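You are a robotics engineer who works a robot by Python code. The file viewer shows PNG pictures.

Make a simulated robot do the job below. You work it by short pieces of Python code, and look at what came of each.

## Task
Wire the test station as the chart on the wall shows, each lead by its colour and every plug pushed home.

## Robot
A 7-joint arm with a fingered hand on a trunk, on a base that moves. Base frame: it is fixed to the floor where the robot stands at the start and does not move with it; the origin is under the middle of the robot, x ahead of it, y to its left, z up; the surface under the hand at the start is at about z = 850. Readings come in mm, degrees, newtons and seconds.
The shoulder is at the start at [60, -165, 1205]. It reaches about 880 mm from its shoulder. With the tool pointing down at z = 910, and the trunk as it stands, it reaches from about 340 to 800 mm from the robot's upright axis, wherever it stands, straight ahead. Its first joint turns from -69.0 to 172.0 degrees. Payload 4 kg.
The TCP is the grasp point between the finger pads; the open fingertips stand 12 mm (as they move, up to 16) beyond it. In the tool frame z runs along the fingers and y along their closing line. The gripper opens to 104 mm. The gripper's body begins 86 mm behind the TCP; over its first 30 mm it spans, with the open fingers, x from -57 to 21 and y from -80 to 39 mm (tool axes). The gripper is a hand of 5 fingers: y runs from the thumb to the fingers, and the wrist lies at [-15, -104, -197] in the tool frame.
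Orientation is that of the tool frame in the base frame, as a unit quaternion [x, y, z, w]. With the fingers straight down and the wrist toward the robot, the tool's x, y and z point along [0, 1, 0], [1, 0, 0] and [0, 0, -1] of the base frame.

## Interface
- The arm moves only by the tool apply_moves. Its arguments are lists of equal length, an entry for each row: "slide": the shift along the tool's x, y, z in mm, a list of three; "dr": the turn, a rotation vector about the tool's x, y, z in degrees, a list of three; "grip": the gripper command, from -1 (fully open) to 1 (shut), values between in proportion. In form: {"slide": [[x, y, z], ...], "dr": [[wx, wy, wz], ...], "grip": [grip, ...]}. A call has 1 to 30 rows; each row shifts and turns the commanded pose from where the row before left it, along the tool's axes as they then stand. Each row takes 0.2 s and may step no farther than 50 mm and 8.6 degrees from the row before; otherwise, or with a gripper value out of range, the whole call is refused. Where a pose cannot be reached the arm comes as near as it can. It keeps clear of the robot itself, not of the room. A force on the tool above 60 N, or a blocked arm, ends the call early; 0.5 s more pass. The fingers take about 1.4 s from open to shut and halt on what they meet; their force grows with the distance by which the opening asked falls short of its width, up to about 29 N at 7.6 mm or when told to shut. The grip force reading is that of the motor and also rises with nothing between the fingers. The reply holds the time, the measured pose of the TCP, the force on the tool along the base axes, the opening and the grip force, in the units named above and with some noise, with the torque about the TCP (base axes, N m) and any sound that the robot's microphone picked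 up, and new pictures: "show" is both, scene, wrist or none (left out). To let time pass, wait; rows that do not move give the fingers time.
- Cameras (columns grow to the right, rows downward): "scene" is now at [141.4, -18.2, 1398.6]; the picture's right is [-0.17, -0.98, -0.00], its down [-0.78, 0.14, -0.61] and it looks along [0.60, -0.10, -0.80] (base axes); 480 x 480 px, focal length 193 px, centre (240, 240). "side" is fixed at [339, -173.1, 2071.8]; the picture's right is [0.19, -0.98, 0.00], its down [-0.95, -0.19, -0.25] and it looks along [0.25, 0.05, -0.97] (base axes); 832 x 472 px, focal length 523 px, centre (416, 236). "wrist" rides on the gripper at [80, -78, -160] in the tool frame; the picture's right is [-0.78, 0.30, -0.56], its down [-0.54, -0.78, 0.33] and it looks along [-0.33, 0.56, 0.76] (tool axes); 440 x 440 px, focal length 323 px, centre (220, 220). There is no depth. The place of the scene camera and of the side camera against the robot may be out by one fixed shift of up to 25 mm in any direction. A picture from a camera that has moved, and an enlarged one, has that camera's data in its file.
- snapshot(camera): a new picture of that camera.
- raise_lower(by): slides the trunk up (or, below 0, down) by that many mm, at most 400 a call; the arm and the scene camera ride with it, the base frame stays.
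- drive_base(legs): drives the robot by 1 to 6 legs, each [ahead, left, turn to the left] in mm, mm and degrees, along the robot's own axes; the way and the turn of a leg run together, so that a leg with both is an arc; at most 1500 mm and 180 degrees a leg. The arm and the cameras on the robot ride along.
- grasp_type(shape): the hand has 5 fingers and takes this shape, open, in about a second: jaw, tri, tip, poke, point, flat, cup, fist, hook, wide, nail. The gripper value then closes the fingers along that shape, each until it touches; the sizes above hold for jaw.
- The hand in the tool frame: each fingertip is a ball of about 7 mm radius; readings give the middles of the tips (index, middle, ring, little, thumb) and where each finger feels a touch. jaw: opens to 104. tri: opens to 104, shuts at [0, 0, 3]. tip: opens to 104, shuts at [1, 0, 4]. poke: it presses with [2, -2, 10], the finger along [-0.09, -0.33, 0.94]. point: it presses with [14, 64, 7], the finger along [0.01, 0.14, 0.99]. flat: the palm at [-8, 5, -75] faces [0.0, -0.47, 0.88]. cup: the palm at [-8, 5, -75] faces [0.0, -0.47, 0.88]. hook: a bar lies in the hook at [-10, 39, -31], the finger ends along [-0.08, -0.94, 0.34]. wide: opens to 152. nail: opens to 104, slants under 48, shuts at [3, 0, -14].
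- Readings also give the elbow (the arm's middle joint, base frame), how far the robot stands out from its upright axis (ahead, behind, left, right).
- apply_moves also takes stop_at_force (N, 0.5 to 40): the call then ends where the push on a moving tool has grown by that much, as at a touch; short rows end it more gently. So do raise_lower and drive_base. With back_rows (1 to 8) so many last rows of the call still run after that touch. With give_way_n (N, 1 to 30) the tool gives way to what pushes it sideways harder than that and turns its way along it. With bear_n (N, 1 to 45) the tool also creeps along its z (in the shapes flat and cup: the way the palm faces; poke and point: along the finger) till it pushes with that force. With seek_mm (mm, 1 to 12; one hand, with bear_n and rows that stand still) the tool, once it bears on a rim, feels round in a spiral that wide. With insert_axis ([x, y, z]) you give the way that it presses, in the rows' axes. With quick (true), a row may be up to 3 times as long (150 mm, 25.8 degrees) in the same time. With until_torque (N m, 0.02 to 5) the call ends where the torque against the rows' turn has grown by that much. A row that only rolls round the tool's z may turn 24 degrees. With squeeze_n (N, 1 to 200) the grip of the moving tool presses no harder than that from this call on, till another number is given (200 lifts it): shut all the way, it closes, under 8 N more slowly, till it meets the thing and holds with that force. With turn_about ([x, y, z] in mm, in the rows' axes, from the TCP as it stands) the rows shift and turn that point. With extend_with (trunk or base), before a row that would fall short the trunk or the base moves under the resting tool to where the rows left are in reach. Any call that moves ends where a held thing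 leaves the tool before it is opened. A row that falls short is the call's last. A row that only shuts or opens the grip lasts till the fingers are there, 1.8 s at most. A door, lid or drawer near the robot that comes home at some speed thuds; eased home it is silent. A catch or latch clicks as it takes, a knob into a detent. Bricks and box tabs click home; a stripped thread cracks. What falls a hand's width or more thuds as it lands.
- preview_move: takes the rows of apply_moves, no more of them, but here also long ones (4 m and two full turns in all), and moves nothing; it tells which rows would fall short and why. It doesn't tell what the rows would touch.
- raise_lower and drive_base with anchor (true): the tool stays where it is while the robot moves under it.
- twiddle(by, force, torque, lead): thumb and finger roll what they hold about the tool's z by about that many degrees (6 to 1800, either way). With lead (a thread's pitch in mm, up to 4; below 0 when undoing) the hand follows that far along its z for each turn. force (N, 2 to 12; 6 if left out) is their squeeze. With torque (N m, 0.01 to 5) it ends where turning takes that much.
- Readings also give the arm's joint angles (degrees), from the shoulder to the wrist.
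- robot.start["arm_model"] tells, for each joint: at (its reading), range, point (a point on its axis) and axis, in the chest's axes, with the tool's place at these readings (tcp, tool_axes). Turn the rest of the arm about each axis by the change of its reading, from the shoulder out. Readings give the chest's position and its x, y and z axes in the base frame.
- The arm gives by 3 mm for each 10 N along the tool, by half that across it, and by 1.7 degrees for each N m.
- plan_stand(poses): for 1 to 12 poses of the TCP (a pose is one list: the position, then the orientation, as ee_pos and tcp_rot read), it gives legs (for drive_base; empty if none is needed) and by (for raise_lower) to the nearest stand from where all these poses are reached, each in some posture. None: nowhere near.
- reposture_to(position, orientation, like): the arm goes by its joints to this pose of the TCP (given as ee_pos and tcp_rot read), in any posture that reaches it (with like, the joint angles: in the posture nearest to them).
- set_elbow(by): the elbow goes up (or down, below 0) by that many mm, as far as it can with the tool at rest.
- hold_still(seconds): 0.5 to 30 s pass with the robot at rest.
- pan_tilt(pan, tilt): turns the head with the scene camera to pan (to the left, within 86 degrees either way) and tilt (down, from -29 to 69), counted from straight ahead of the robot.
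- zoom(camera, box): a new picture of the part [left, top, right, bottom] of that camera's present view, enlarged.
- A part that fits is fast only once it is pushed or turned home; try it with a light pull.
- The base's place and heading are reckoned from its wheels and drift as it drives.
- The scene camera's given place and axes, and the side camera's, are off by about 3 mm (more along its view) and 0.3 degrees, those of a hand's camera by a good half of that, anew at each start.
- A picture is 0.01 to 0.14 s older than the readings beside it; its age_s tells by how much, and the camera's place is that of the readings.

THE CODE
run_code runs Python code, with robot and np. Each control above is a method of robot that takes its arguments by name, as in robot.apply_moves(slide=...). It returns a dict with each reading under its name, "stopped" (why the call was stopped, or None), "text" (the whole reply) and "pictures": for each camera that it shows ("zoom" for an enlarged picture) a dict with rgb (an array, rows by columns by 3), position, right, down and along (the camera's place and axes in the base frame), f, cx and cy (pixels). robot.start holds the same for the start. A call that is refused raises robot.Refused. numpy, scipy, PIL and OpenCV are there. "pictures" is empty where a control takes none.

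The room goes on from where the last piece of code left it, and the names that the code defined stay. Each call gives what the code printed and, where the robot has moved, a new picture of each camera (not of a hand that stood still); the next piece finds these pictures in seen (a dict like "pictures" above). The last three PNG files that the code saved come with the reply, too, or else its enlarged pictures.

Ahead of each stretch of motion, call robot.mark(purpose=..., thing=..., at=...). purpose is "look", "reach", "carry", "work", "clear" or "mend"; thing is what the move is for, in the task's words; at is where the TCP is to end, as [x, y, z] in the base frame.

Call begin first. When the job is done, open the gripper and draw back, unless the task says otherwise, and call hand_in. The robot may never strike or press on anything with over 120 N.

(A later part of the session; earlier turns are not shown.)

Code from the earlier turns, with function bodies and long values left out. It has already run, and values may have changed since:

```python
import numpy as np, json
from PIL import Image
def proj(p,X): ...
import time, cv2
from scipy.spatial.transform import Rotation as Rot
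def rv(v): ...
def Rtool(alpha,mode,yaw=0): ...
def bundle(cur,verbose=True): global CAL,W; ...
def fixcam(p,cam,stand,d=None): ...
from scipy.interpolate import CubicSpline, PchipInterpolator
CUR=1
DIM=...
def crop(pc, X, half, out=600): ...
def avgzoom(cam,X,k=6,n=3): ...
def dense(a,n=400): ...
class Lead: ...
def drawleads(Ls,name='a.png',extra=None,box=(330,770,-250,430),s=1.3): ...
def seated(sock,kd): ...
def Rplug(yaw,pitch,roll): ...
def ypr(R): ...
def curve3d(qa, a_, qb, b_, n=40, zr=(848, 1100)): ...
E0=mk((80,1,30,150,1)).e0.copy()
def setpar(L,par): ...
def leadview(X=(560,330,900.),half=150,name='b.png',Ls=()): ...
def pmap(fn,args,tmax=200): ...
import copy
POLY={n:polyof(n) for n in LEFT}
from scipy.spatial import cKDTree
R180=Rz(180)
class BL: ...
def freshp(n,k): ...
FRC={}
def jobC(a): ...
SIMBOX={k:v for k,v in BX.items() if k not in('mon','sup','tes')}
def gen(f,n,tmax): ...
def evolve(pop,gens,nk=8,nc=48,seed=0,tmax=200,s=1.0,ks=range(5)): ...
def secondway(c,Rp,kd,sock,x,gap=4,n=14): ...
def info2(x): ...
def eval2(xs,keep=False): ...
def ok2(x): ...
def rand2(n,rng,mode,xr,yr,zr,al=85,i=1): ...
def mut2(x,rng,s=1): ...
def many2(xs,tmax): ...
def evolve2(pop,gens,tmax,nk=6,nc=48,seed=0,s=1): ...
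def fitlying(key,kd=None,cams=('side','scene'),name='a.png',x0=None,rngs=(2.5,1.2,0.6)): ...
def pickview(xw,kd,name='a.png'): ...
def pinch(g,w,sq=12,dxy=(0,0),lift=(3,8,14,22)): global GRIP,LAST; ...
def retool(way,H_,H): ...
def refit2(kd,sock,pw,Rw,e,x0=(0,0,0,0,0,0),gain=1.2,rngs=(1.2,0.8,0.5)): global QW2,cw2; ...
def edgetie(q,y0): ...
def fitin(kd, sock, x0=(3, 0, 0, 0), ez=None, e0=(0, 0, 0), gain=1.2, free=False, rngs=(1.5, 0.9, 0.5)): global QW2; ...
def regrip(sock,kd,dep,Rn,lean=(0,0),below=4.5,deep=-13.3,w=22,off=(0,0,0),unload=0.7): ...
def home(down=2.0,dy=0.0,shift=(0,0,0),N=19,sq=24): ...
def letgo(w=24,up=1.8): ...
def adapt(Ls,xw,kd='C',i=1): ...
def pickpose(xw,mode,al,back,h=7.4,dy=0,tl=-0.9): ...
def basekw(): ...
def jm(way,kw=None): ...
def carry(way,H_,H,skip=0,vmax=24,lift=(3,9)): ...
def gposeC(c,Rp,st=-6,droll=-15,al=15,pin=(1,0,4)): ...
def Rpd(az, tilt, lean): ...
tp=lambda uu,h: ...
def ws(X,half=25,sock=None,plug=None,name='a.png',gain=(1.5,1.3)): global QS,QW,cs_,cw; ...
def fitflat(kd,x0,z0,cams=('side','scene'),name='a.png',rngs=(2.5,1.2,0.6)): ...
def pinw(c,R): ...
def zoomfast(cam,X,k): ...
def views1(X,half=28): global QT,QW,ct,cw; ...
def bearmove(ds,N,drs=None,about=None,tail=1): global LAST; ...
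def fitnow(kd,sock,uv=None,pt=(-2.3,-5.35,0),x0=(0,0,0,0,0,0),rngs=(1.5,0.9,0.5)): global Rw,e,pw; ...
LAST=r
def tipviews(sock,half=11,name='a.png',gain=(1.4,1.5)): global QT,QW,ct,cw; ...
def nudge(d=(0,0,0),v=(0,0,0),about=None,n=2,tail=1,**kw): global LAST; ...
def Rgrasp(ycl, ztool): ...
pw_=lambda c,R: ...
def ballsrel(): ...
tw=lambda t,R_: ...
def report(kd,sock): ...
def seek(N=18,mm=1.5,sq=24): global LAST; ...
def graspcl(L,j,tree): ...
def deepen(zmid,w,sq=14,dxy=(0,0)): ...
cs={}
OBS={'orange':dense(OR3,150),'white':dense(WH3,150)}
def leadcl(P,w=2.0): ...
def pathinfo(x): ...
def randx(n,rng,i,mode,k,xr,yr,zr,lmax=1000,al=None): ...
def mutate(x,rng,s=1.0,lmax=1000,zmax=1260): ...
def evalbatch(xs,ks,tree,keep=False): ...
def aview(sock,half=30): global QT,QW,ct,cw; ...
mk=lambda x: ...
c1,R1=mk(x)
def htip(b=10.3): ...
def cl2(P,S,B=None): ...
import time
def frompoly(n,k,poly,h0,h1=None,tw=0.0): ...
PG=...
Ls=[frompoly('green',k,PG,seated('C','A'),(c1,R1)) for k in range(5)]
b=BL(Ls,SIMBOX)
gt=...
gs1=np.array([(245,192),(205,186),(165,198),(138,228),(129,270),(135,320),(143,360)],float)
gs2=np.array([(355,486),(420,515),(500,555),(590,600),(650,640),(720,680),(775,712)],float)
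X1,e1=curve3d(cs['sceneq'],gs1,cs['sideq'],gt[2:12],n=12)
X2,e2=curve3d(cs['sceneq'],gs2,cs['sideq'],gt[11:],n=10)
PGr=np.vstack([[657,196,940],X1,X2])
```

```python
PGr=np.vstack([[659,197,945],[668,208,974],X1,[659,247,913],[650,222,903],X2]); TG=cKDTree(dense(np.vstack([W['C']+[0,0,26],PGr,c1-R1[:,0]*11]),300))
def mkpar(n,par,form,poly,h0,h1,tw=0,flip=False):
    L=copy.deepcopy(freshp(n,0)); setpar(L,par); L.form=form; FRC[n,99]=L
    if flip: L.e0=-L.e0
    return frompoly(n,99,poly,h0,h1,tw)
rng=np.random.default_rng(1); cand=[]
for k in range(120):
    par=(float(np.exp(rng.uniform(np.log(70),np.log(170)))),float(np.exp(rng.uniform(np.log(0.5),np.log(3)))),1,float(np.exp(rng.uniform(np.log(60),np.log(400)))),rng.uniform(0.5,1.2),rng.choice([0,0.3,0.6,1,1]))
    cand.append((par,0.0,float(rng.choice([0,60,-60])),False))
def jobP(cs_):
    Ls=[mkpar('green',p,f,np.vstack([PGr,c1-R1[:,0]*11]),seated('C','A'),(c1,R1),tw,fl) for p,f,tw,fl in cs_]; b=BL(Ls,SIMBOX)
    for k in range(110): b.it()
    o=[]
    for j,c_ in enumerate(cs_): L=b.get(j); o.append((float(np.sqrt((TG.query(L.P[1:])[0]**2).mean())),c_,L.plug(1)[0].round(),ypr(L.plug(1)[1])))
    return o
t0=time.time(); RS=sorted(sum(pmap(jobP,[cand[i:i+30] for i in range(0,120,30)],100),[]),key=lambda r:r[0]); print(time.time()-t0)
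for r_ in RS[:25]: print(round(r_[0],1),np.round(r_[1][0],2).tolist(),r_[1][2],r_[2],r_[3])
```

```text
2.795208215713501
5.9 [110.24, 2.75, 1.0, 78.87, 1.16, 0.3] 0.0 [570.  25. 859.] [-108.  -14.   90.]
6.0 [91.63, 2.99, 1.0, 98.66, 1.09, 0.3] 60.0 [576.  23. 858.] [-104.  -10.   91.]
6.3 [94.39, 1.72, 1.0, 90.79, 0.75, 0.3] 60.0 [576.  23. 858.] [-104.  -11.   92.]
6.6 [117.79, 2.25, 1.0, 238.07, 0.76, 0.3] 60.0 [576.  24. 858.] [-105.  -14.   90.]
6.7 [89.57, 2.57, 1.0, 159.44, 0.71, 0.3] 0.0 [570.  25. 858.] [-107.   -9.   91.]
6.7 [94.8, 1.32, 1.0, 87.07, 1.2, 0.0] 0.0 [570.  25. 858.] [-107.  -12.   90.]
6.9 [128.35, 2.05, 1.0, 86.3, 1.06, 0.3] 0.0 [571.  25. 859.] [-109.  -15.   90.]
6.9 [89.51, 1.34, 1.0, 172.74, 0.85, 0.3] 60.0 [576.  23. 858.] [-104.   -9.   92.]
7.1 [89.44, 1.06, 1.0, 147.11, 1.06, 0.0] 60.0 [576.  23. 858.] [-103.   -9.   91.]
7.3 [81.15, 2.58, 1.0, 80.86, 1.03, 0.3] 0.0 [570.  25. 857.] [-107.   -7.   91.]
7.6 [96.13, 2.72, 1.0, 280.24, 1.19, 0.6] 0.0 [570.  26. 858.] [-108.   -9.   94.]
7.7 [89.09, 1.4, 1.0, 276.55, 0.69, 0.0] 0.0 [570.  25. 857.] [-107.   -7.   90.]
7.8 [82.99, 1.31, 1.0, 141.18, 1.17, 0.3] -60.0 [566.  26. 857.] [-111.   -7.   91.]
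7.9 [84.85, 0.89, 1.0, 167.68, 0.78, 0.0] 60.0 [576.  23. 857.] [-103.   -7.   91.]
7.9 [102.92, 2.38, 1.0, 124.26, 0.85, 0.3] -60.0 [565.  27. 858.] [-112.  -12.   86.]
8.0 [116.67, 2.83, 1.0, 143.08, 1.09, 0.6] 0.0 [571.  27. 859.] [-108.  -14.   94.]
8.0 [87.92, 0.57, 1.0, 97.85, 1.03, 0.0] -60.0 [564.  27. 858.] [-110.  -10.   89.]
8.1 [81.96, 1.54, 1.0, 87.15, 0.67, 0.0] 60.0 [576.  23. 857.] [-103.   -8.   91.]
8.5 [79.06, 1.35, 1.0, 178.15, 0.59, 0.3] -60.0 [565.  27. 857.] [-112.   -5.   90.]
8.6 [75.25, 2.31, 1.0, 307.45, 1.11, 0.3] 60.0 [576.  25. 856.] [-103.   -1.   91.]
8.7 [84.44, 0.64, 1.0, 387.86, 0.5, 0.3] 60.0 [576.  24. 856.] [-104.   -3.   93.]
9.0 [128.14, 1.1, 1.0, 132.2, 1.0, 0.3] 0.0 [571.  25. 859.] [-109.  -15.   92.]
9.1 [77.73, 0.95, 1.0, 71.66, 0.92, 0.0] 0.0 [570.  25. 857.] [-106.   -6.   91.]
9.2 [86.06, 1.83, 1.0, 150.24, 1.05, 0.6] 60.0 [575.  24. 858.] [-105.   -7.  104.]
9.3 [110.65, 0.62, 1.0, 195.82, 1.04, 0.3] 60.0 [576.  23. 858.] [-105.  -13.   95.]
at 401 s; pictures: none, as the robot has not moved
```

```python
ENS=[RS[i][1] for i in (0,2,3,5,10,15,20)]
def settle(Ls,n=110):
    b=BL(Ls,SIMBOX)
    for k in range(n): b.it()
    return [b.get(j) for j in range(len(Ls))]
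LG=settle([mkpar('green',p,f,np.vstack([PGr,c1-R1[:,0]*11]),seated('C','A'),(c1,R1),tw,fl) for p,f,tw,fl in ENS])
def relay_sim(Ls0,tgs,lift=25,n=50,rel=80):
    Ls=[L for t in tgs for L in Ls0]; b=BL(Ls,SIMBOX); c,R=b.plug(1); c=c.copy(); R=R.copy(); y0=np.array([ypr(r) for r in R]); T=np.repeat(np.array(tgs,float),len(Ls0),0)
    y0[:,0]=np.where(y0[:,0]>0,y0[:,0]-360,y0[:,0])
    for f in np.linspace(0,1,n+1)[1:]:
        yy=y0+(T[:,3:]-y0)*f; b.hold[1]=(c+(T[:,:3]-c)*f+np.array([0,0,lift*np.sin(np.pi*f)]),np.array([Rplug(*y) for y in yy])); b.it(); b.it()
    del b.hold[1]
    for k in range(rel): b.it()
    return [[b.get(i*len(Ls0)+j) for j in range(len(Ls0))] for i in range(len(tgs))]
tgs=[(x,y,859,yw,-10,ro) for x,y in ((520,60),(480,60),(440,60),(400,60),(520,130),(470,130),(420,130),(370,130),(500,200),(430,200),(370,200)) for yw in (-130,-160) for ro in (90,)]
def jobR(t):
    o=relay_sim(LG,t); return [(t_,[(L.plug(1)[0],ypr(L.plug(1)[1])) for L in Ls]) for t_,Ls in zip(t,o)]
t0=time.time(); RR=sum(pmap(jobR,[tgs[i:i+6] for i in range(0,len(tgs),6)],100),[]); print(time.time()-t0)
for t_,o in sorted(RR,key=lambda r:r[0]):
    C_=np.array([a for a,b_ in o]); Y=np.array([b_ for a,b_ in o]); print(t_[:2],t_[3],'->',C_.mean(0).round(),C_.std(0).round(),'yaw',(Y[:,0]%360-360).astype(int).tolist(),'pit',Y[:,1].astype(int).tolist(),'roll',(Y[:,2]%360).astype(int).tolist())
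```

```text
5.917242050170898
(370, 130) -160 -> [388. 118. 855.] [8. 9. 1.] yaw [-128, -148, -128, -139, -145, -136, -159] pit [5, 2, 0, 4, 1, 0, 2] roll [328, 359, 318, 276, 1, 347, 81]
(370, 130) -130 -> [391. 119. 855.] [7. 7. 1.] yaw [-128, -134, -127, -120, -144, -136, -137] pit [5, 2, 0, 4, 1, 0, 1] roll [328, 358, 321, 276, 1, 351, 1]
(370, 200) -160 -> [384. 187. 855.] [6. 7. 1.] yaw [-144, -154, -143, -151, -157, -149, -161] pit [4, 2, 0, 4, 2, -1, 2] roll [345, 1, 341, 317, 4, 359, 81]
(370, 200) -130 -> [387. 186. 855.] [6. 6. 1.] yaw [-143, -142, -140, -130, -152, -148, -143] pit [4, 2, 0, 5, 1, -1, 1] roll [347, 0, 345, 307, 2, 359, 1]
(400, 60) -160 -> [422.  52. 855.] [12. 11.  1.] yaw [-117, -138, -109, -124, -131, -121, -155] pit [5, 2, 0, 4, 1, 1, 2] roll [331, 358, 297, 270, 0, 358, 82]
(400, 60) -130 -> [424.  54. 855.] [9. 8. 2.] yaw [-113, -128, -110, -112, -131, -122, -130] pit [6, 2, 1, 4, 1, 1, 1] roll [320, 357, 306, 271, 1, 358, 1]
(420, 130) -160 -> [436. 129. 856.] [12.  6.  1.] yaw [-162, -144, -122, -159, -160, -131, -151] pit [-1, 4, 1, 3, -3, 2, 1] roll [64, 31, 359, 4, 91, 36, 86]
(420, 130) -130 -> [438. 127. 855.] [12.  7.  1.] yaw [-132, -142, -121, -151, -160, -132, -138] pit [3, 4, 1, 1, 0, 1, 2] roll [10, 30, 0, 358, 73, 34, 84]
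(430, 200) -160 -> [442. 194. 856.] [6. 4. 1.] yaw [-174, -155, -134, -174, -173, -146, -160] pit [-3, 5, 1, 1, -7, 1, 2] roll [61, 35, 3, 24, 92, 38, 84]
(430, 200) -130 -> [440. 192. 856.] [6. 5. 1.] yaw [-145, -152, -133, -165, -177, -144, -155] pit [4, 4, 1, 3, -1, 1, 2] roll [20, 34, 3, 4, 62, 31, 84]
(440, 60) -160 -> [464.  63. 856.] [16. 15.  1.] yaw [-119, -127, -109, -123, -146, -120, -151] pit [3, 3, 2, 4, 0, 4, 1] roll [6, 22, 356, 323, 72, 43, 86]
(440, 60) -130 -> [463.  65. 856.] [13. 12.  1.] yaw [-119, -125, -110, -122, -142, -119, -132] pit [2, 3, 2, 4, 0, 3, 2] roll [4, 15, 357, 323, 69, 35, 84]
(470, 130) -160 -> [478. 132. 857.] [7. 3. 1.] yaw [-159, -158, -115, -164, -156, -153, -156] pit [-10, -7, 3, -9, -7, -13, -1] roll [87, 85, 15, 92, 105, 89, 89]
(470, 130) -130 -> [480. 128. 857.] [7. 3. 1.] yaw [-156, -155, -114, -159, -153, -151, -150] pit [-9, -3, 3, -3, -7, -13, 0] roll [71, 66, 15, 87, 103, 82, 89]
(480, 60) -160 -> [488.  66. 857.] [8. 4. 2.] yaw [-144, -145, -102, -145, -140, -142, -137] pit [-11, -6, 2, -2, -8, -17, 1] roll [85, 88, 3, 58, 99, 96, 88]
(480, 60) -130 -> [492.  64. 857.] [8. 6. 2.] yaw [-141, -141, -101, -140, -139, -140, -131] pit [-11, -5, 2, 0, -8, -17, 1] roll [81, 85, 4, 9, 95, 92, 87]
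(500, 200) -160 -> [504. 195. 859.] [2. 3. 1.] yaw [-175, -174, -145, -185, -174, -163, -169] pit [-17, -16, -5, -16, -14, -13, -11] roll [74, 71, 45, 85, 83, 68, 85]
(500, 200) -130 -> [503. 192. 858.] [3. 3. 1.] yaw [-167, -166, -138, -175, -162, -148, -160] pit [-18, -14, -1, -18, -14, -8, -6] roll [72, 61, 43, 90, 82, 58, 81]
(520, 60) -160 -> [519.  63. 858.] [1. 2. 1.] yaw [-141, -141, -139, -141, -137, -134, -145] pit [-14, -11, -13, -11, -9, -16, -1] roll [85, 85, 81, 80, 94, 98, 88]
(520, 60) -130 -> [523.  62. 858.] [2. 1. 1.] yaw [-133, -132, -132, -136, -132, -132, -132] pit [-13, -10, -12, -11, -9, -16, -3] roll [90, 90, 79, 88, 96, 96, 90]
(520, 130) -160 -> [521. 129. 859.] [2. 1. 1.] yaw [-156, -157, -152, -165, -159, -146, -157] pit [-18, -16, -17, -20, -14, -17, -11] roll [83, 74, 77, 91, 86, 80, 84]
(520, 130) -130 -> [522. 127. 859.] [1. 2. 1.] yaw [-145, -144, -136, -152, -143, -139, -137] pit [-16, -16, -9, -18, -13, -13, -3] roll [72, 78, 61, 88, 88, 73, 85]
at 401 s; pictures: none, as the robot has not moved
```

```python
print(SIMBOX)
tgs=[(x,y,860,yw,-5,90) for x in (330,315,300) for y in (30,80,130) for yw in (-135,)]
t0=time.time(); RR=sum(pmap(jobR,[tgs[i:i+5] for i in range(0,len(tgs),5)],100),[]); print(time.time()-t0)
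for t_,o in sorted(RR,key=lambda r:r[0]):
    C_=np.array([a for a,b_ in o]); Y=np.array([b_ for a,b_ in o]); print(t_[:2],t_[3],'->',C_.mean(0).round(),C_.std(0).round(),'yaw',(Y[:,0]%360-360).astype(int).tolist(),'pit',Y[:,1].astype(int).tolist(),'roll',(Y[:,2]%360).astype(int).tolist())
kw0=basekw(); print(kw0, LAST['joint angles'] if 'joint angles' in LAST else LAST.keys())
for dz in (-130,-50,30,110):
  for al in (60,75,90,105):
    print(dz,al,[jm([(np.array([x,y,845.]),Rtool(al,'HS',yw)) for yw in (-110,-125,-140,-155,-170)],dict(base=kw0['base'],dz=dz)).astype(int).tolist() for x,y in ((573,25),(400,100),(320,100),(320,30))])
```

```text
{'table': (array([ 338., -580.,  800.]), array([758. , 434. , 850.2])), 'wall': (array([  758., -2000.,     0.]), array([ 900.,  900., 2500.])), 'left': (array([-500. ,  434.5,    0. ]), array([ 900.,  600., 2500.])), 'charger': (array([ 619.26, -160.29,  850.  ]), array([674.26, 359.64, 894.79])), 'rack': (array([ 697.36, -188.  ,  850.  ]), array([753., 381., 936.])), 'board': (array([ 614., -562.,  850.]), array([750. , 400. , 855.5])), 'ph1': (array([713.4 , 293.64, 900.  ]), array([ 725.4 ,  367.64, 1016.  ])), 'ph2': (array([713.4 , 201.44, 900.  ]), array([ 725.4 ,  275.44, 1016.  ])), 'ph3': (array([713.4 , 109.23, 900.  ]), array([ 725.4 ,  183.23, 1016.  ])), 'ph4': (array([713.4 ,  17.03, 900.  ]), array([ 725.4 ,   91.03, 1016.  ])), 'ph5': (array([713.4 , -75.18, 900.  ]), array([ 725.4 ,   -1.18, 1016.  ])), 'ph6': (array([ 713.4 , -159.39,  900.  ]), array([ 725.4 ,  -85.39, 1016.  ]))}
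2.312687397003174
(300, 30) -135 -> [317.  46. 836.] [ 2.  6. 11.] yaw [-163, -160, -162, -156, -161, -160, -159] pit [-20, -3, -34, -12, -36, -22, -58] roll [138, 123, 146, 154, 131, 139, 125]
(300, 80) -135 -> [314.  96. 834.] [ 3. 10. 11.] yaw [-176, -173, -174, -146, -172, -175, -173] pit [-19, -9, -38, -7, -36, -26, -61] roll [136, 122, 149, 195, 127, 139, 122]
(300, 130) -135 -> [313. 148. 834.] [ 3. 13. 12.] yaw [-191, -182, -187, -148, -185, -186, -188] pit [-19, -8, -42, -7, -36, -28, -62] roll [135, 121, 154, 218, 127, 143, 128]
(315, 30) -135 -> [346.  21. 852.] [12. 11. 10.] yaw [-164, -125, -164, -123, -151, -156, -160] pit [4, 4, -15, 2, 2, 0, -45] roll [115, 118, 132, 181, 102, 119, 116]
(315, 80) -135 -> [343.  66. 850.] [10. 13. 11.] yaw [-132, -120, -179, -121, -146, -176, -154] pit [3, 4, -26, 4, 1, -7, -51] roll [178, 128, 136, 208, 97, 124, 132]
(315, 130) -135 -> [336. 118. 850.] [ 8. 12. 11.] yaw [-133, -134, -185, -126, -139, -188, -150] pit [-7, 5, -34, 5, 1, -13, -48] roll [255, 270, 154, 246, 264, 133, 325]
(330, 30) -135 -> [366.  11. 856.] [11.  7.  2.] yaw [-126, -116, -123, -115, -133, -157, -138] pit [5, 4, 0, 2, 2, 0, -2] roll [128, 118, 178, 186, 95, 114, 357]
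(330, 80) -135 -> [359.  64. 856.] [10.  7.  2.] yaw [-121, -125, -123, -117, -127, -138, -140] pit [1, 5, -2, 5, 4, -19, -3] roll [250, 267, 244, 234, 262, 182, 359]
(330, 130) -135 -> [352. 118. 856.] [7. 7. 2.] yaw [-129, -133, -131, -128, -147, -133, -144] pit [1, 6, -1, 5, 3, -9, -3] roll [272, 296, 270, 263, 339, 272, 0]
{'base': (-61.0, 124.4, 20.3), 'dz': -135.0} [64.6, 56.9, -60.9, 112.3, -141.5, 45.1, 151.7]
-130 60 [[-99, -99, -99, -99, 10], [17, 21, 26, 33, 40], [24, 28, 33, 36, 32], [20, 24, 28, 32, 32]]
-130 75 [[4, 7, 13, 21, 30], [24, 30, 35, 41, 38], [30, 33, 30, 26, 21], [26, 30, 28, 26, 22]]
-130 90 [[13, 19, 26, 35, 44], [32, 37, 38, 33, 27], [27, 24, 21, 16, 11], [25, 23, 20, 17, 12]]
-130 105 [[20, 28, 38, 47, 55], [38, 34, 29, 23, 17], [22, 17, 12, 7, 2], [22, 18, 14, 9, 3]]
-50 60 [[-99, -99, -99, -99, -99], [21, 25, 31, 36, 45], [28, 32, 36, 41, 36], [25, 28, 33, 38, 37]]
-50 75 [[7, 9, 15, 24, 34], [29, 33, 39, 46, 42], [34, 36, 33, 30, 25], [31, 34, 32, 29, 26]]
-50 90 [[17, 23, 31, 39, 48], [36, 41, 41, 36, 31], [31, 28, 24, 20, 15], [29, 27, 24, 20, 16]]
-50 105 [[24, 33, 42, 52, 61], [43, 38, 32, 26, 21], [26, 21, 16, 11, 6], [25, 22, 17, 13, 8]]
30 60 [[-99, -99, -99, -99, -99], [24, 28, 33, 39, 48], [30, 34, 39, 46, 44], [29, 32, 38, 43, 45]]
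30 75 [[-99, -99, -99, 19, 35], [32, 37, 43, 50, 49], [37, 42, 40, 37, 32], [35, 41, 39, 37, 33]]
30 90 [[18, 25, 34, 43, 53], [39, 46, 47, 42, 37], [37, 34, 31, 27, 22], [35, 33, 31, 27, 23]]
30 105 [[27, 36, 46, 56, 67], [47, 44, 39, 33, 28], [32, 28, 24, 19, 14], [32, 29, 25, 20, 16]]
110 60 [[-99, -99, -99, -99, -99], [26, 29, 34, 41, 49], [33, 36, 42, 49, 54], [33, 36, 41, 47, 55]]
110 75 [[-99, -99, -99, -99, -99], [35, 40, 46, 53, 59], [40, 45, 51, 47, 43], [39, 45, 49, 47, 43]]
110 90 [[-99, -99, 16, 34, 46], [43, 49, 56, 52, 47], [47, 44, 41, 37, 33], [45, 43, 41, 37, 34]]
110 105 [[-99, 28, 42, 54, 63], [51, 54, 49, 43, 38], [43, 38, 34, 30, 25], [42, 39, 35, 31, 27]]
at 401 s; pictures: none, as the robot has not moved
```

```python
def jobR(t):
    o=relay_sim(LG,t,rel=260); return [(t_,[(L.plug(1)[0],ypr(L.plug(1)[1]),L) for L in Ls]) for t_,Ls in zip(t,o)]
tgs=[(x,y,856,yw,-10,90) for x in (325,315,305) for y,yw in ((60,-155),(120,-165),(190,-178))]+[(x,y,857,yw,-3,60) for x in (400,380,360) for y,yw in ((60,-150),(120,-160),(190,-178))]
t0=time.time(); RR=sum(pmap(jobR,[tgs[i:i+5] for i in range(0,len(tgs),5)],100),[]); print(time.time()-t0); RR.sort(key=lambda r:r[0])
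for t_,o in RR:
    C_=np.array([a[0] for a in o]); Y=np.array([a[1] for a in o]); print(t_[:2],t_[3],'->',C_.mean(0).round(),C_.std(0).round(),'yaw',(Y[:,0]%360-360).astype(int).tolist(),'pit',Y[:,1].astype(int).tolist(),'roll',((Y[:,2]+90)%180-90).astype(int).tolist())
drawleads([a[2] for a in RR[1][1]],box=(280,770,-100,430),s=1.5)
```

```text
4 errors ('ERR', 'PicklingError("Can\'t pickle <class \'Lead\'>: attribute lookup Lead on builtins failed")')
9.014083862304688
Traceback (most recent call last):
  File "code337", line 7, in <module>
    drawleads([a[2] for a in RR[1][1]],box=(280,770,-100,430),s=1.5)
                             ~~^^^
IndexError: list index out of range
at 401 s; pictures: none, as the robot has not moved
```

```python
def jobR(t):
    o=relay_sim(LG,t,rel=260); return [(t_,[(L.plug(1)[0],ypr(L.plug(1)[1]),L.P) for L in Ls]) for t_,Ls in zip(t,o)]
t0=time.time(); RR=sum(pmap(jobR,[tgs[i:i+5] for i in range(0,len(tgs),5)],100),[]); print(time.time()-t0); RR.sort(key=lambda r:r[0])
for t_,o in RR:
    C_=np.array([a[0] for a in o]); Y=np.array([a[1] for a in o]); print(t_[:2],t_[3],'->',C_.mean(0).round(),C_.std(0).round(),'yaw',(Y[:,0]%360-360).astype(int).tolist(),'pit',Y[:,1].astype(int).tolist(),'roll',((Y[:,2]+90)%180-90).astype(int).tolist())
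def drawP(Ps,name='a.png',box=(280,770,-100,430),s=1.5,extra=None):
    class D_: pass
    o=[]
    for P in Ps:
        d=D_(); d.P=P; d.N=18; d.bd=np.array([0,0,0,19,19,19]); u=(P[-1]-P[-2])/24; d.X=np.array([P[0],P[1],P[1]+1,P[-1],P[-1]+u*22,P[-1]+u*22+1]); o.append(d)
    drawleads(o,name=name,box=box,s=s,extra=extra)
drawP([a[2] for a in RR[1][1]]); drawP([a[2] for a in RR[13][1]],name='b.png')
```

```text
8.716780424118042
(305, 60) -155 -> [326.  56. 843.] [ 9. 16. 13.] yaw [-169, -140, -168, -132, -164, -167, -165] pit [2, 4, -37, 2, -33, -18, -48] roll [-59, -63, -34, 1, -53, -46, -64]
(305, 120) -165 -> [317. 124. 837.] [ 5. 15.  9.] yaw [-187, -180, -183, -145, -178, -183, -182] pit [-18, -8, -42, -2, -35, -27, -46] roll [-48, -59, -29, 39, -55, -39, -65]
(305, 190) -178 -> [317. 190. 836.] [ 3. 14.  9.] yaw [-202, -194, -195, -160, -191, -194, -156] pit [-19, -8, -44, -4, -36, -29, -49] roll [-44, -59, -19, 57, -51, -32, -28]
(315, 60) -155 -> [344.  42. 852.] [11. 13. 10.] yaw [-169, -128, -172, -125, -162, -162, -166] pit [5, 4, -15, 2, 2, 0, -44] roll [-70, -64, -51, 2, -75, -62, -66]
(315, 120) -165 -> [335.  99. 852.] [ 7. 11. 10.] yaw [-130, -132, -189, -139, -161, -183, -153] pit [1, 4, -17, 5, 0, -7, -42] roll [59, -60, -51, 42, -84, -55, -43]
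(315, 190) -178 -> [326. 177. 848.] [ 5. 13.  6.] yaw [-143, -153, -204, -159, -196, -197, -158] pit [-7, -2, -33, -2, -16, -9, -22] roll [86, -76, -35, 71, -60, -48, -2]
(325, 60) -155 -> [356.  34. 854.] [13. 11.  4.] yaw [-127, -117, -129, -124, -140, -162, -149] pit [5, 4, 0, 3, 1, 0, -16] roll [-48, -62, -1, 15, -87, -64, -32]
(325, 120) -165 -> [346.  96. 855.] [ 9. 11.  4.] yaw [-128, -141, -132, -139, -133, -181, -157] pit [1, 5, -2, 5, 4, 1, -16] roll [81, -90, 71, 61, -90, -62, 21]
(325, 190) -178 -> [336. 169. 854.] [6. 8. 4.] yaw [-140, -159, -206, -157, -157, -200, -164] pit [-1, 6, -19, 4, 2, -8, -18] roll [-85, -54, -50, 87, -14, -51, 24]
(360, 60) -150 -> [379.  46. 856.] [7. 6. 1.] yaw [-115, -130, -117, -129, -122, -117, -144] pit [1, 5, -1, 5, 5, -9, 1] roll [83, -87, 81, 64, -87, 68, 0]
(360, 120) -160 -> [372. 108. 856.] [5. 7. 1.] yaw [-124, -147, -126, -136, -148, -130, -150] pit [2, 3, -1, 4, 1, -2, 1] roll [-69, -14, -80, -90, -2, -60, 1]
(360, 190) -178 -> [367. 177. 855.] [2. 6. 2.] yaw [-140, -162, -143, -158, -159, -148, -161] pit [2, 2, -1, 4, 1, -1, 1] roll [-44, -1, -45, -74, 0, -30, 1]
(380, 60) -150 -> [396.  50. 856.] [7. 6. 1.] yaw [-109, -136, -112, -129, -139, -114, -139] pit [2, 5, 0, 4, 2, -2, 1] roll [-85, -31, -89, 86, -4, -79, 1]
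(380, 120) -160 -> [390. 110. 855.] [3. 5. 2.] yaw [-125, -147, -126, -143, -147, -134, -147] pit [5, 2, 0, 4, 1, 0, 1] roll [-44, 0, -44, -78, 1, -21, 1]
(380, 190) -178 -> [388. 178. 855.] [3. 5. 1.] yaw [-142, -160, -142, -160, -156, -148, -160] pit [4, 2, 0, 4, 2, -1, 1] roll [-15, 2, -17, -33, 4, -2, 1]
(400, 60) -150 -> [414.  51. 855.] [6. 6. 2.] yaw [-108, -137, -110, -124, -135, -119, -135] pit [5, 2, 0, 4, 1, 0, 1] roll [-65, -3, -70, -90, 0, -34, 1]
(400, 120) -160 -> [412. 112. 855.] [4. 5. 1.] yaw [-132, -145, -125, -137, -142, -131, -143] pit [3, 2, 1, 4, 2, 0, 1] roll [-9, 2, -17, -43, 5, -1, 1]
(400, 190) -178 -> [409. 181. 855.] [5. 4. 1.] yaw [-141, -157, -139, -166, -153, -143, -158] pit [2, 3, 1, 1, 2, -1, 2] roll [1, 20, -2, -2, 19, 2, 84]
at 401 s; pictures: a.png, b.png
```

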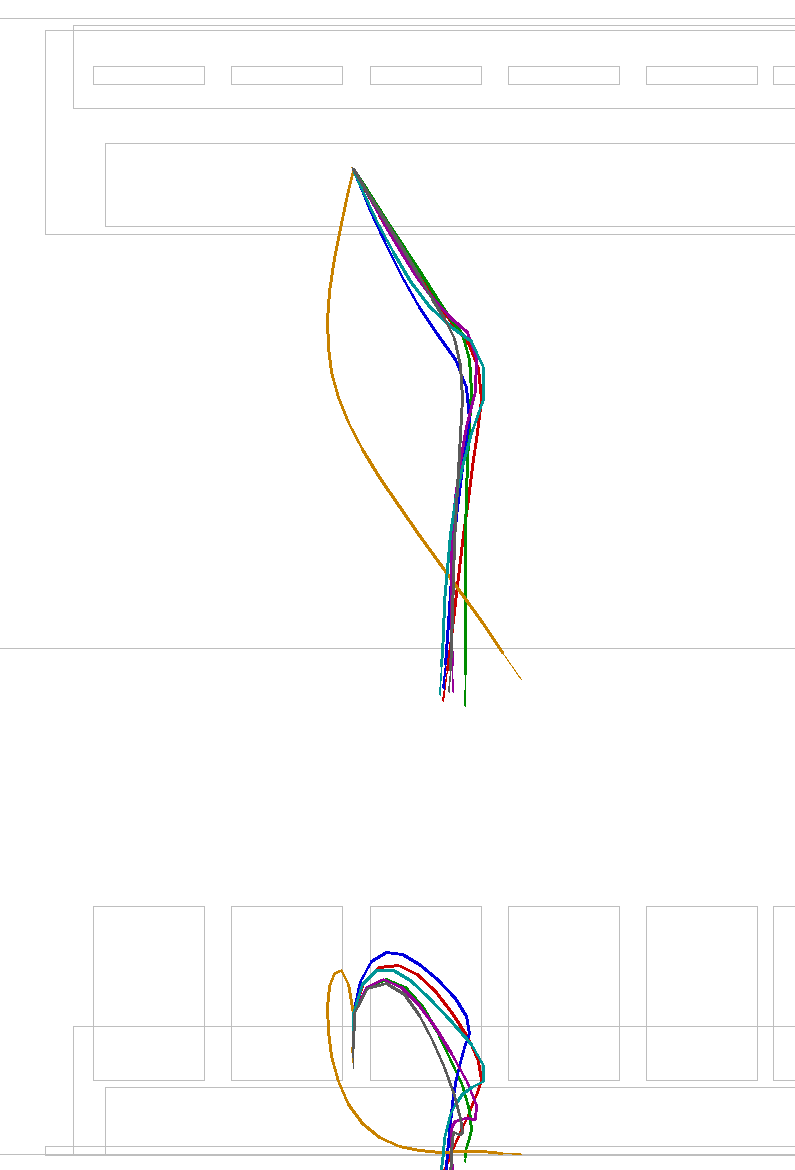

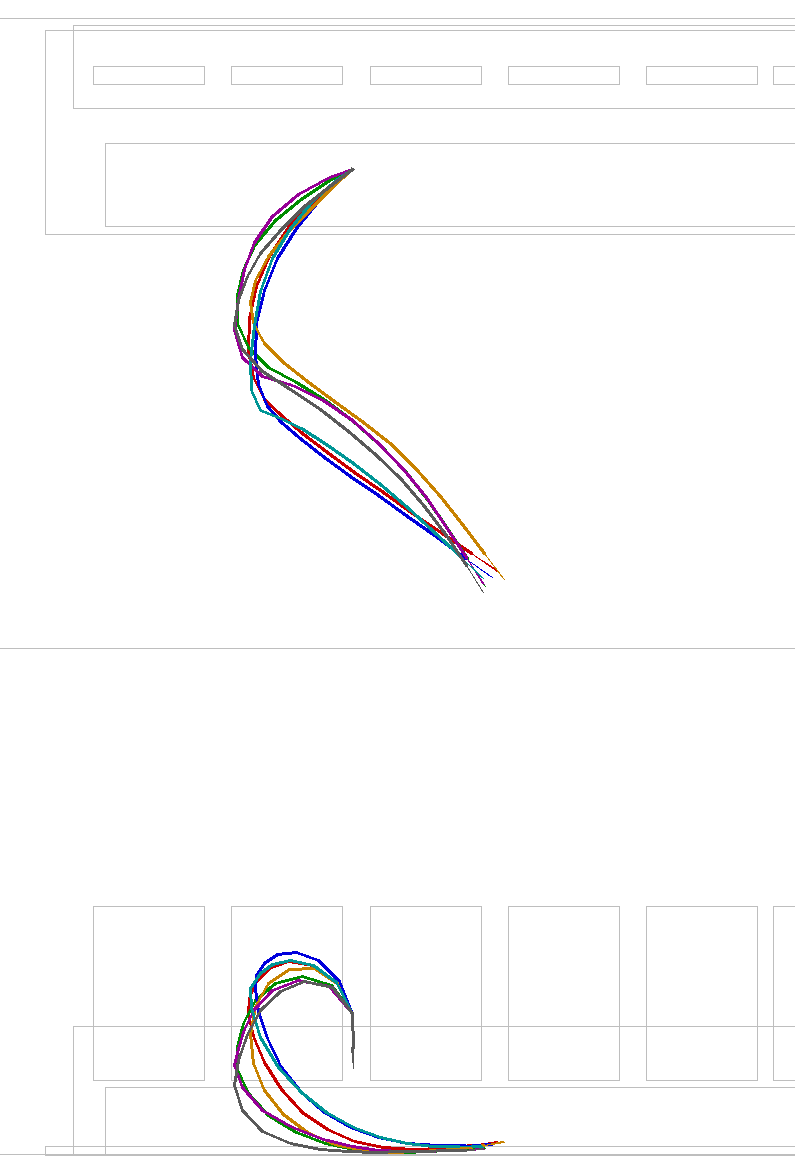

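```python
def relay2(Ls0,xs,n=70,rel=120,keep=False):
    # x: dict(wp (k,3), yp (k,3)) ; the last is the release
    Ls=[L for t in xs for L in Ls0]; b=BL(Ls,SIMBOX); c,R=b.plug(1); c=c.copy(); m=len(Ls0); TR=[]
    for j,L in enumerate(Ls):
        x=xs[j//m]; y0=ypr(R[j]); y0[0]=y0[0]-360*(y0[0]>0); K=np.vstack([np.r_[c[j],y0],np.r_[c[j]+[0,0,12],y0],np.c_[x['wp'],x['yp']]]); t=np.r_[0,np.cumsum(np.linalg.norm(np.diff(K,axis=0)*[1,1,1,.8,.8,.5],axis=1)+1e-3)]
        TR.append(PchipInterpolator(t,K)(np.linspace(0,t[-1],n+1)[1:]))
    TR=np.array(TR)
    for k in range(n):
        b.hold[1]=(TR[:,k,:3],Rot.from_euler('ZYX',TR[:,k,3:]*[1,-1,1],degrees=True).as_matrix()); b.it(); b.it()
    del b.hold[1]
    for k in range(rel): b.it()
    o=[[b.get(i*m+j) for j in range(m)] for i in range(len(xs))]
    return o
def deepscore(L):
    c,R=L.plug(1); y=ypr(R); ro=abs((y[2]+90)%180-90); q=c-R[:,0]*5; B_=np.array([q+R[:,1]*13,q-R[:,1]*13]); d=min(np.linalg.norm(np.maximum(0,np.maximum(lo-B_,B_-hi)),axis=1).min() for lo,hi in SIMBOX.values())
    return max(0,7.5-d)*1.0+max(0,ro-20)/12+max(0,abs(y[1])-35)/10,d,ro
def jobS(xs):
    o=relay2(LG,xs); out=[]
    for x,Ls in zip(xs,o):
        s=np.array([deepscore(L) for L in Ls]); out.append((float(s[:,0].mean()),x,s,np.array([np.r_[L.plug(1)[0],ypr(L.plug(1)[1])] for L in Ls]),[L.P for L in Ls]))
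    return out
rng=np.random.default_rng(2); xs=[]
for k in range(420):
    e_=np.array([rng.uniform(470,612),rng.uniform(-20,270),0]); e_[2]=861 if e_[0]<585 or rng.random()<0.4 else 903; yw=rng.uniform(-215,-90); ye=[yw,-12,rng.uniform(30,150)]
    if k%3==0: xs.append(dict(wp=np.array([e_+[0,0,15],e_]),yp=np.array([ye,ye])))
    else:
        v=np.array([rng.uniform(340,600),rng.uniform(-60,300),rng.uniform(880,1050)]); xs.append(dict(wp=np.array([v,e_+[0,0,15],e_]),yp=np.array([[rng.uniform(-200,-110),rng.uniform(-30,30),rng.uniform(30,150)],ye,ye])))
t0=time.time(); RS2=sorted(sum(pmap(jobS,[xs[i:i+8] for i in range(0,len(xs),8)],200),[]),key=lambda r:r[0]); print(time.time()-t0,len(RS2))
def showS(RS,n=12):
    for sc,x,s,Y,P in RS[:n]: print(round(sc,1),x['wp'][[0,-1]].round().astype(int).tolist(),x['yp'][[0,-1]].round().astype(int).tolist(),'->',Y[:,:3].mean(0).round(),Y[:,:3].std(0).round(),'yaw',(Y[:,3]%360-360).astype(int).tolist(),'pit',Y[:,4].astype(int).tolist(),'ro',((Y[:,5]+90)%180-90).astype(int).tolist(),'d',s[:,1].round().astype(int).tolist())
showS(RS2,16)
```

```text
108.05745434761047 420
3.0 [[503, 87, 1002], [599, -11, 861]] [[-165, -1, 112], [-145, -12, 91]] -> [604. -16. 867.] [3. 2. 3.] yaw [-109, -110, -106, -117, -115, -107, -115] pit [-24, -32, -33, -27, -35, -30, -37] ro [62, 56, 62, 12, 58, 62, 33] d [9, 8, 6, 7, 7, 7, 6]
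3.1 [[595, -15, 1002], [602, 130, 861]] [[-130, -22, 144], [-170, -12, 83]] -> [594.  88. 878.] [ 9. 23.  8.] yaw [-139, -134, -142, -156, -129, -118, -170] pit [-10, -22, -20, -18, -35, -14, -46] ro [-68, -60, -68, -15, -61, -90, 11] d [10, 18, 15, 28, 9, 8, 15]
3.6 [[604, 119, 876], [604, 119, 861]] [[-186, -12, 45], [-186, -12, 45]] -> [599.  79. 877.] [ 3. 16.  9.] yaw [-122, -116, -123, -125, -188, -120, -131] pit [-13, -18, -21, -18, -46, -17, -38] ro [-71, -90, -71, -67, 27, -73, 24] d [11, 12, 10, 11, 13, 10, 11]
4.0 [[585, 257, 876], [585, 257, 861]] [[-147, -12, 64], [-147, -12, 64]] -> [586. 238. 865.] [ 6. 13.  7.] yaw [-130, -132, -147, -155, -183, -150, -98] pit [-32, -32, -34, -17, -36, -34, 1] ro [59, 58, 48, -68, 89, 51, 3] d [8, 9, 7, 20, 6, 7, 3]
4.6 [[475, 288, 881], [598, 167, 903]] [[-178, -19, 101], [-119, -12, 134]] -> [600. 149. 883.] [ 9. 13. 10.] yaw [-134, -150, -107, -151, -135, -109, -142] pit [-3, -12, -12, -13, -35, -14, -46] ro [-70, -57, 75, -40, -71, 77, -68] d [4, 21, 8, 21, 11, 9, 6]
4.7 [[584, 179, 876], [584, 179, 861]] [[-208, -12, 56], [-208, -12, 56]] -> [584. 126. 870.] [13. 18.  8.] yaw [-135, -146, -117, -156, -165, -116, -143] pit [-17, -24, -29, -22, -36, -22, 0] ro [-73, -68, 82, -43, -88, 85, 3] d [19, 15, 10, 19, 6, 14, 3]
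4.8 [[610, 238, 876], [610, 238, 861]] [[-156, -12, 55], [-156, -12, 55]] -> [605. 176. 882.] [ 2. 14.  6.] yaw [-128, -136, -127, -133, -137, -124, -126] pit [-10, -18, -24, -11, -39, -19, -41] ro [84, 78, 75, -81, 72, 78, 60] d [12, 12, 10, 10, 8, 10, 8]
4.8 [[600, 217, 876], [600, 217, 861]] [[-169, -12, 59], [-169, -12, 59]] -> [600. 161. 875.] [ 5. 18. 10.] yaw [-120, -121, -117, -133, -127, -116, -107] pit [-12, -15, -27, -17, -38, -23, 1] ro [83, 76, 75, -67, 80, 79, 3] d [15, 15, 12, 14, 9, 12, 3]
4.8 [[523, 26, 964], [610, -19, 903]] [[-188, -29, 88], [-186, -12, 55]] -> [625. -40. 899.] [ 5. 13.  3.] yaw [-107, -97, -76, -97, -113, -100, -113] pit [3, 2, 16, 3, -4, -3, -15] ro [21, 5, 14, 83, 12, 49, 34] d [1, 5, 6, 0, 6, 4, 6]
4.9 [[567, 155, 876], [567, 155, 861]] [[-204, -12, 142], [-204, -12, 142]] -> [575. 110. 866.] [13. 19.  7.] yaw [-143, -144, -112, -141, -188, -129, -143] pit [-17, -27, -32, -27, -30, -25, 0] ro [-61, -62, 83, -48, 65, -74, 3] d [18, 10, 5, 11, 4, 10, 3]
4.9 [[579, 128, 876], [579, 128, 861]] [[-186, -12, 55], [-186, -12, 55]] -> [591.  92. 869.] [10. 17.  8.] yaw [-122, -118, -125, -118, -169, -117, -131] pit [-16, -26, -28, -25, -35, -22, -1] ro [-77, 86, -75, -90, 56, -82, 3] d [18, 12, 11, 13, 7, 13, 3]
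4.9 [[595, 174, 918], [595, 174, 903]] [[-157, -12, 120], [-157, -12, 120]] -> [604. 160. 887.] [3. 4. 7.] yaw [-138, -141, -115, -141, -141, -114, -138] pit [-2, -8, -11, -10, -23, -11, -40] ro [-75, -69, 78, -53, -71, 78, -72] d [10, 11, 10, 9, 8, 10, 3]
4.9 [[592, 219, 876], [592, 219, 861]] [[-174, -12, 94], [-174, -12, 94]] -> [598. 155. 876.] [ 7. 17. 12.] yaw [-122, -135, -119, -137, -120, -116, -118] pit [-8, -14, -29, -12, -38, -23, -1] ro [87, -85, 76, -64, 80, 80, 3] d [17, 19, 12, 17, 9, 13, 3]
5.1 [[573, 4, 1037], [582, -8, 861]] [[-163, 1, 87], [-213, -12, 137]] -> [603. -60. 864.] [10. 19.  7.] yaw [-106, -84, -78, -79, -130, -105, -171] pit [-19, 8, 8, 6, -37, -27, -37] ro [50, -26, -17, 50, 25, 53, 0] d [6, 0, 0, 0, 11, 5, 14]
5.3 [[600, 199, 918], [600, 199, 903]] [[-158, -12, 112], [-158, -12, 112]] -> [606. 184. 893.] [4. 4. 3.] yaw [-143, -143, -117, -144, -151, -117, -153] pit [-2, -4, -4, -6, -11, -7, -20] ro [-77, -70, 74, -58, -68, 73, -58] d [5, 5, 10, 4, 10, 10, 7]
5.3 [[471, 33, 876], [471, 33, 861]] [[-206, -12, 141], [-206, -12, 141]] -> [473.  28. 855.] [19. 21.  1.] yaw [-138, -116, -139, -108, -129, -128, -154] pit [-7, 3, -9, 4, -1, -9, 1] ro [-7, 11, -17, -86, 1, -1, 1] d [4, 2, 3, 0, 3, 6, 3]
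at 401 s; pictures: none, as the robot has not moved
```

```python
Xb=np.array([470,290,852.]); cb=fixcam(avgzoom('side',Xb,3.5,2),'side',CUR); qb=crop(cb,Xb,130,1000); im=qb['rgb'].copy()
for x in range(350,601,50):
    for y in range(200,401,50):
        u=proj(qb,np.array([x,y,852.])); cv2.circle(im,tuple(map(int,u)),2,(255,0,0),-1); cv2.putText(im,'%d,%d'%(x,y),(int(u[0])+3,int(u[1])-3),0,0.4,(200,0,0),1)
Image.fromarray(im).save('a.png'); print(POLY['blue'][::max(1,len(POLY['blue'])//20)].round())
xs=[dict(wp=np.array([[480,130,885],[x,y,872],[x,y,859.6]]),yp=np.array([[-150,-10,90],[yw,-3,90],[yw,-3,90]])) for x in (440,420,400,380) for y,yw in ((290,-185),(290,-170))]
RS3=sum(pmap(jobS,[xs[:4],xs[4:]],60),[]); showS(RS3); drawP(RS3[4][4],name='b.png')
```

```text
[[580. 331. 854.]
 [555. 330. 854.]
 [531. 330. 854.]
 [506. 330. 853.]
 [481. 330. 852.]
 [456. 330. 852.]
 [431. 329. 852.]
 [406. 329. 852.]
 [382. 329. 852.]
 [356. 328. 852.]
 [343. 308. 852.]
 [354. 286. 852.]
 [379. 284. 852.]
 [404. 284. 852.]
 [429. 284. 852.]
 [453. 284. 852.]
 [478. 284. 852.]
 [503. 284. 853.]
 [528. 284. 853.]
 [553. 285. 854.]]
6.8 [[480, 130, 885], [400, 290, 860]] [[-150, -10, 90], [-185, -3, 90]] -> [407. 278. 855.] [4. 7. 1.] yaw [-160, -178, -160, -181, -193, -165, -181] pit [2, 3, 0, 1, -1, -2, 2] ro [0, 15, -1, -2, 72, 1, 81] d [3, 1, 3, 3, 0, 3, 0]
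5.5 [[480, 130, 885], [400, 290, 860]] [[-150, -10, 90], [-170, -3, 90]] -> [408. 276. 854.] [4. 5. 1.] yaw [-161, -175, -159, -172, -192, -165, -169] pit [2, 3, 0, 2, 0, -2, 1] ro [0, 14, -1, -3, 60, 2, 1] d [4, 2, 3, 3, 0, 3, 3]
6.5 [[480, 130, 885], [380, 290, 860]] [[-150, -10, 90], [-185, -3, 90]] -> [388. 276. 855.] [6. 6. 1.] yaw [-162, -174, -162, -173, -177, -167, -181] pit [3, 2, 0, 4, 2, -2, 2] ro [-7, 1, -10, -31, 3, -2, 83] d [2, 3, 2, 0, 3, 3, 0]
5.3 [[480, 130, 885], [380, 290, 860]] [[-150, -10, 90], [-170, -3, 90]] -> [389. 274. 854.] [5. 4. 1.] yaw [-162, -166, -161, -161, -176, -167, -169] pit [3, 2, 0, 4, 2, -2, 1] ro [-7, 1, -10, -33, 3, -1, 1] d [2, 3, 2, 0, 3, 3, 3]
8.8 [[480, 130, 885], [440, 290, 860]] [[-150, -10, 90], [-185, -3, 90]] -> [446. 279. 856.] [3. 6. 1.] yaw [-195, -169, -158, -200, -197, -169, -186] pit [-1, 2, 0, 0, -7, 0, 1] ro [43, 18, 4, 19, -84, 30, 82] d [0, 1, 2, 1, 0, 0, 0]
6.9 [[480, 130, 885], [440, 290, 860]] [[-150, -10, 90], [-170, -3, 90]] -> [445. 275. 855.] [5. 6. 1.] yaw [-164, -166, -158, -194, -196, -168, -174] pit [1, 4, 0, 2, -6, 0, 1] ro [21, 16, 4, 2, -88, 30, 1] d [1, 1, 2, 3, 0, 0, 3]
6.1 [[480, 130, 885], [420, 290, 860]] [[-150, -10, 90], [-185, -3, 90]] -> [425. 277. 855.] [3. 5. 1.] yaw [-158, -174, -159, -189, -196, -165, -171] pit [3, 3, 0, 2, -4, -1, 1] ro [3, 14, 1, 0, 87, 14, 1] d [3, 2, 3, 4, 0, 2, 3]
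6.0 [[480, 130, 885], [420, 290, 860]] [[-150, -10, 90], [-170, -3, 90]] -> [426. 277. 854.] [3. 5. 1.] yaw [-159, -173, -158, -185, -196, -165, -169] pit [3, 3, 0, 2, -3, -1, 1] ro [2, 14, 1, 0, 82, 14, 1] d [3, 2, 3, 4, 0, 2, 3]
at 401 s; pictures: a.png, b.png
```

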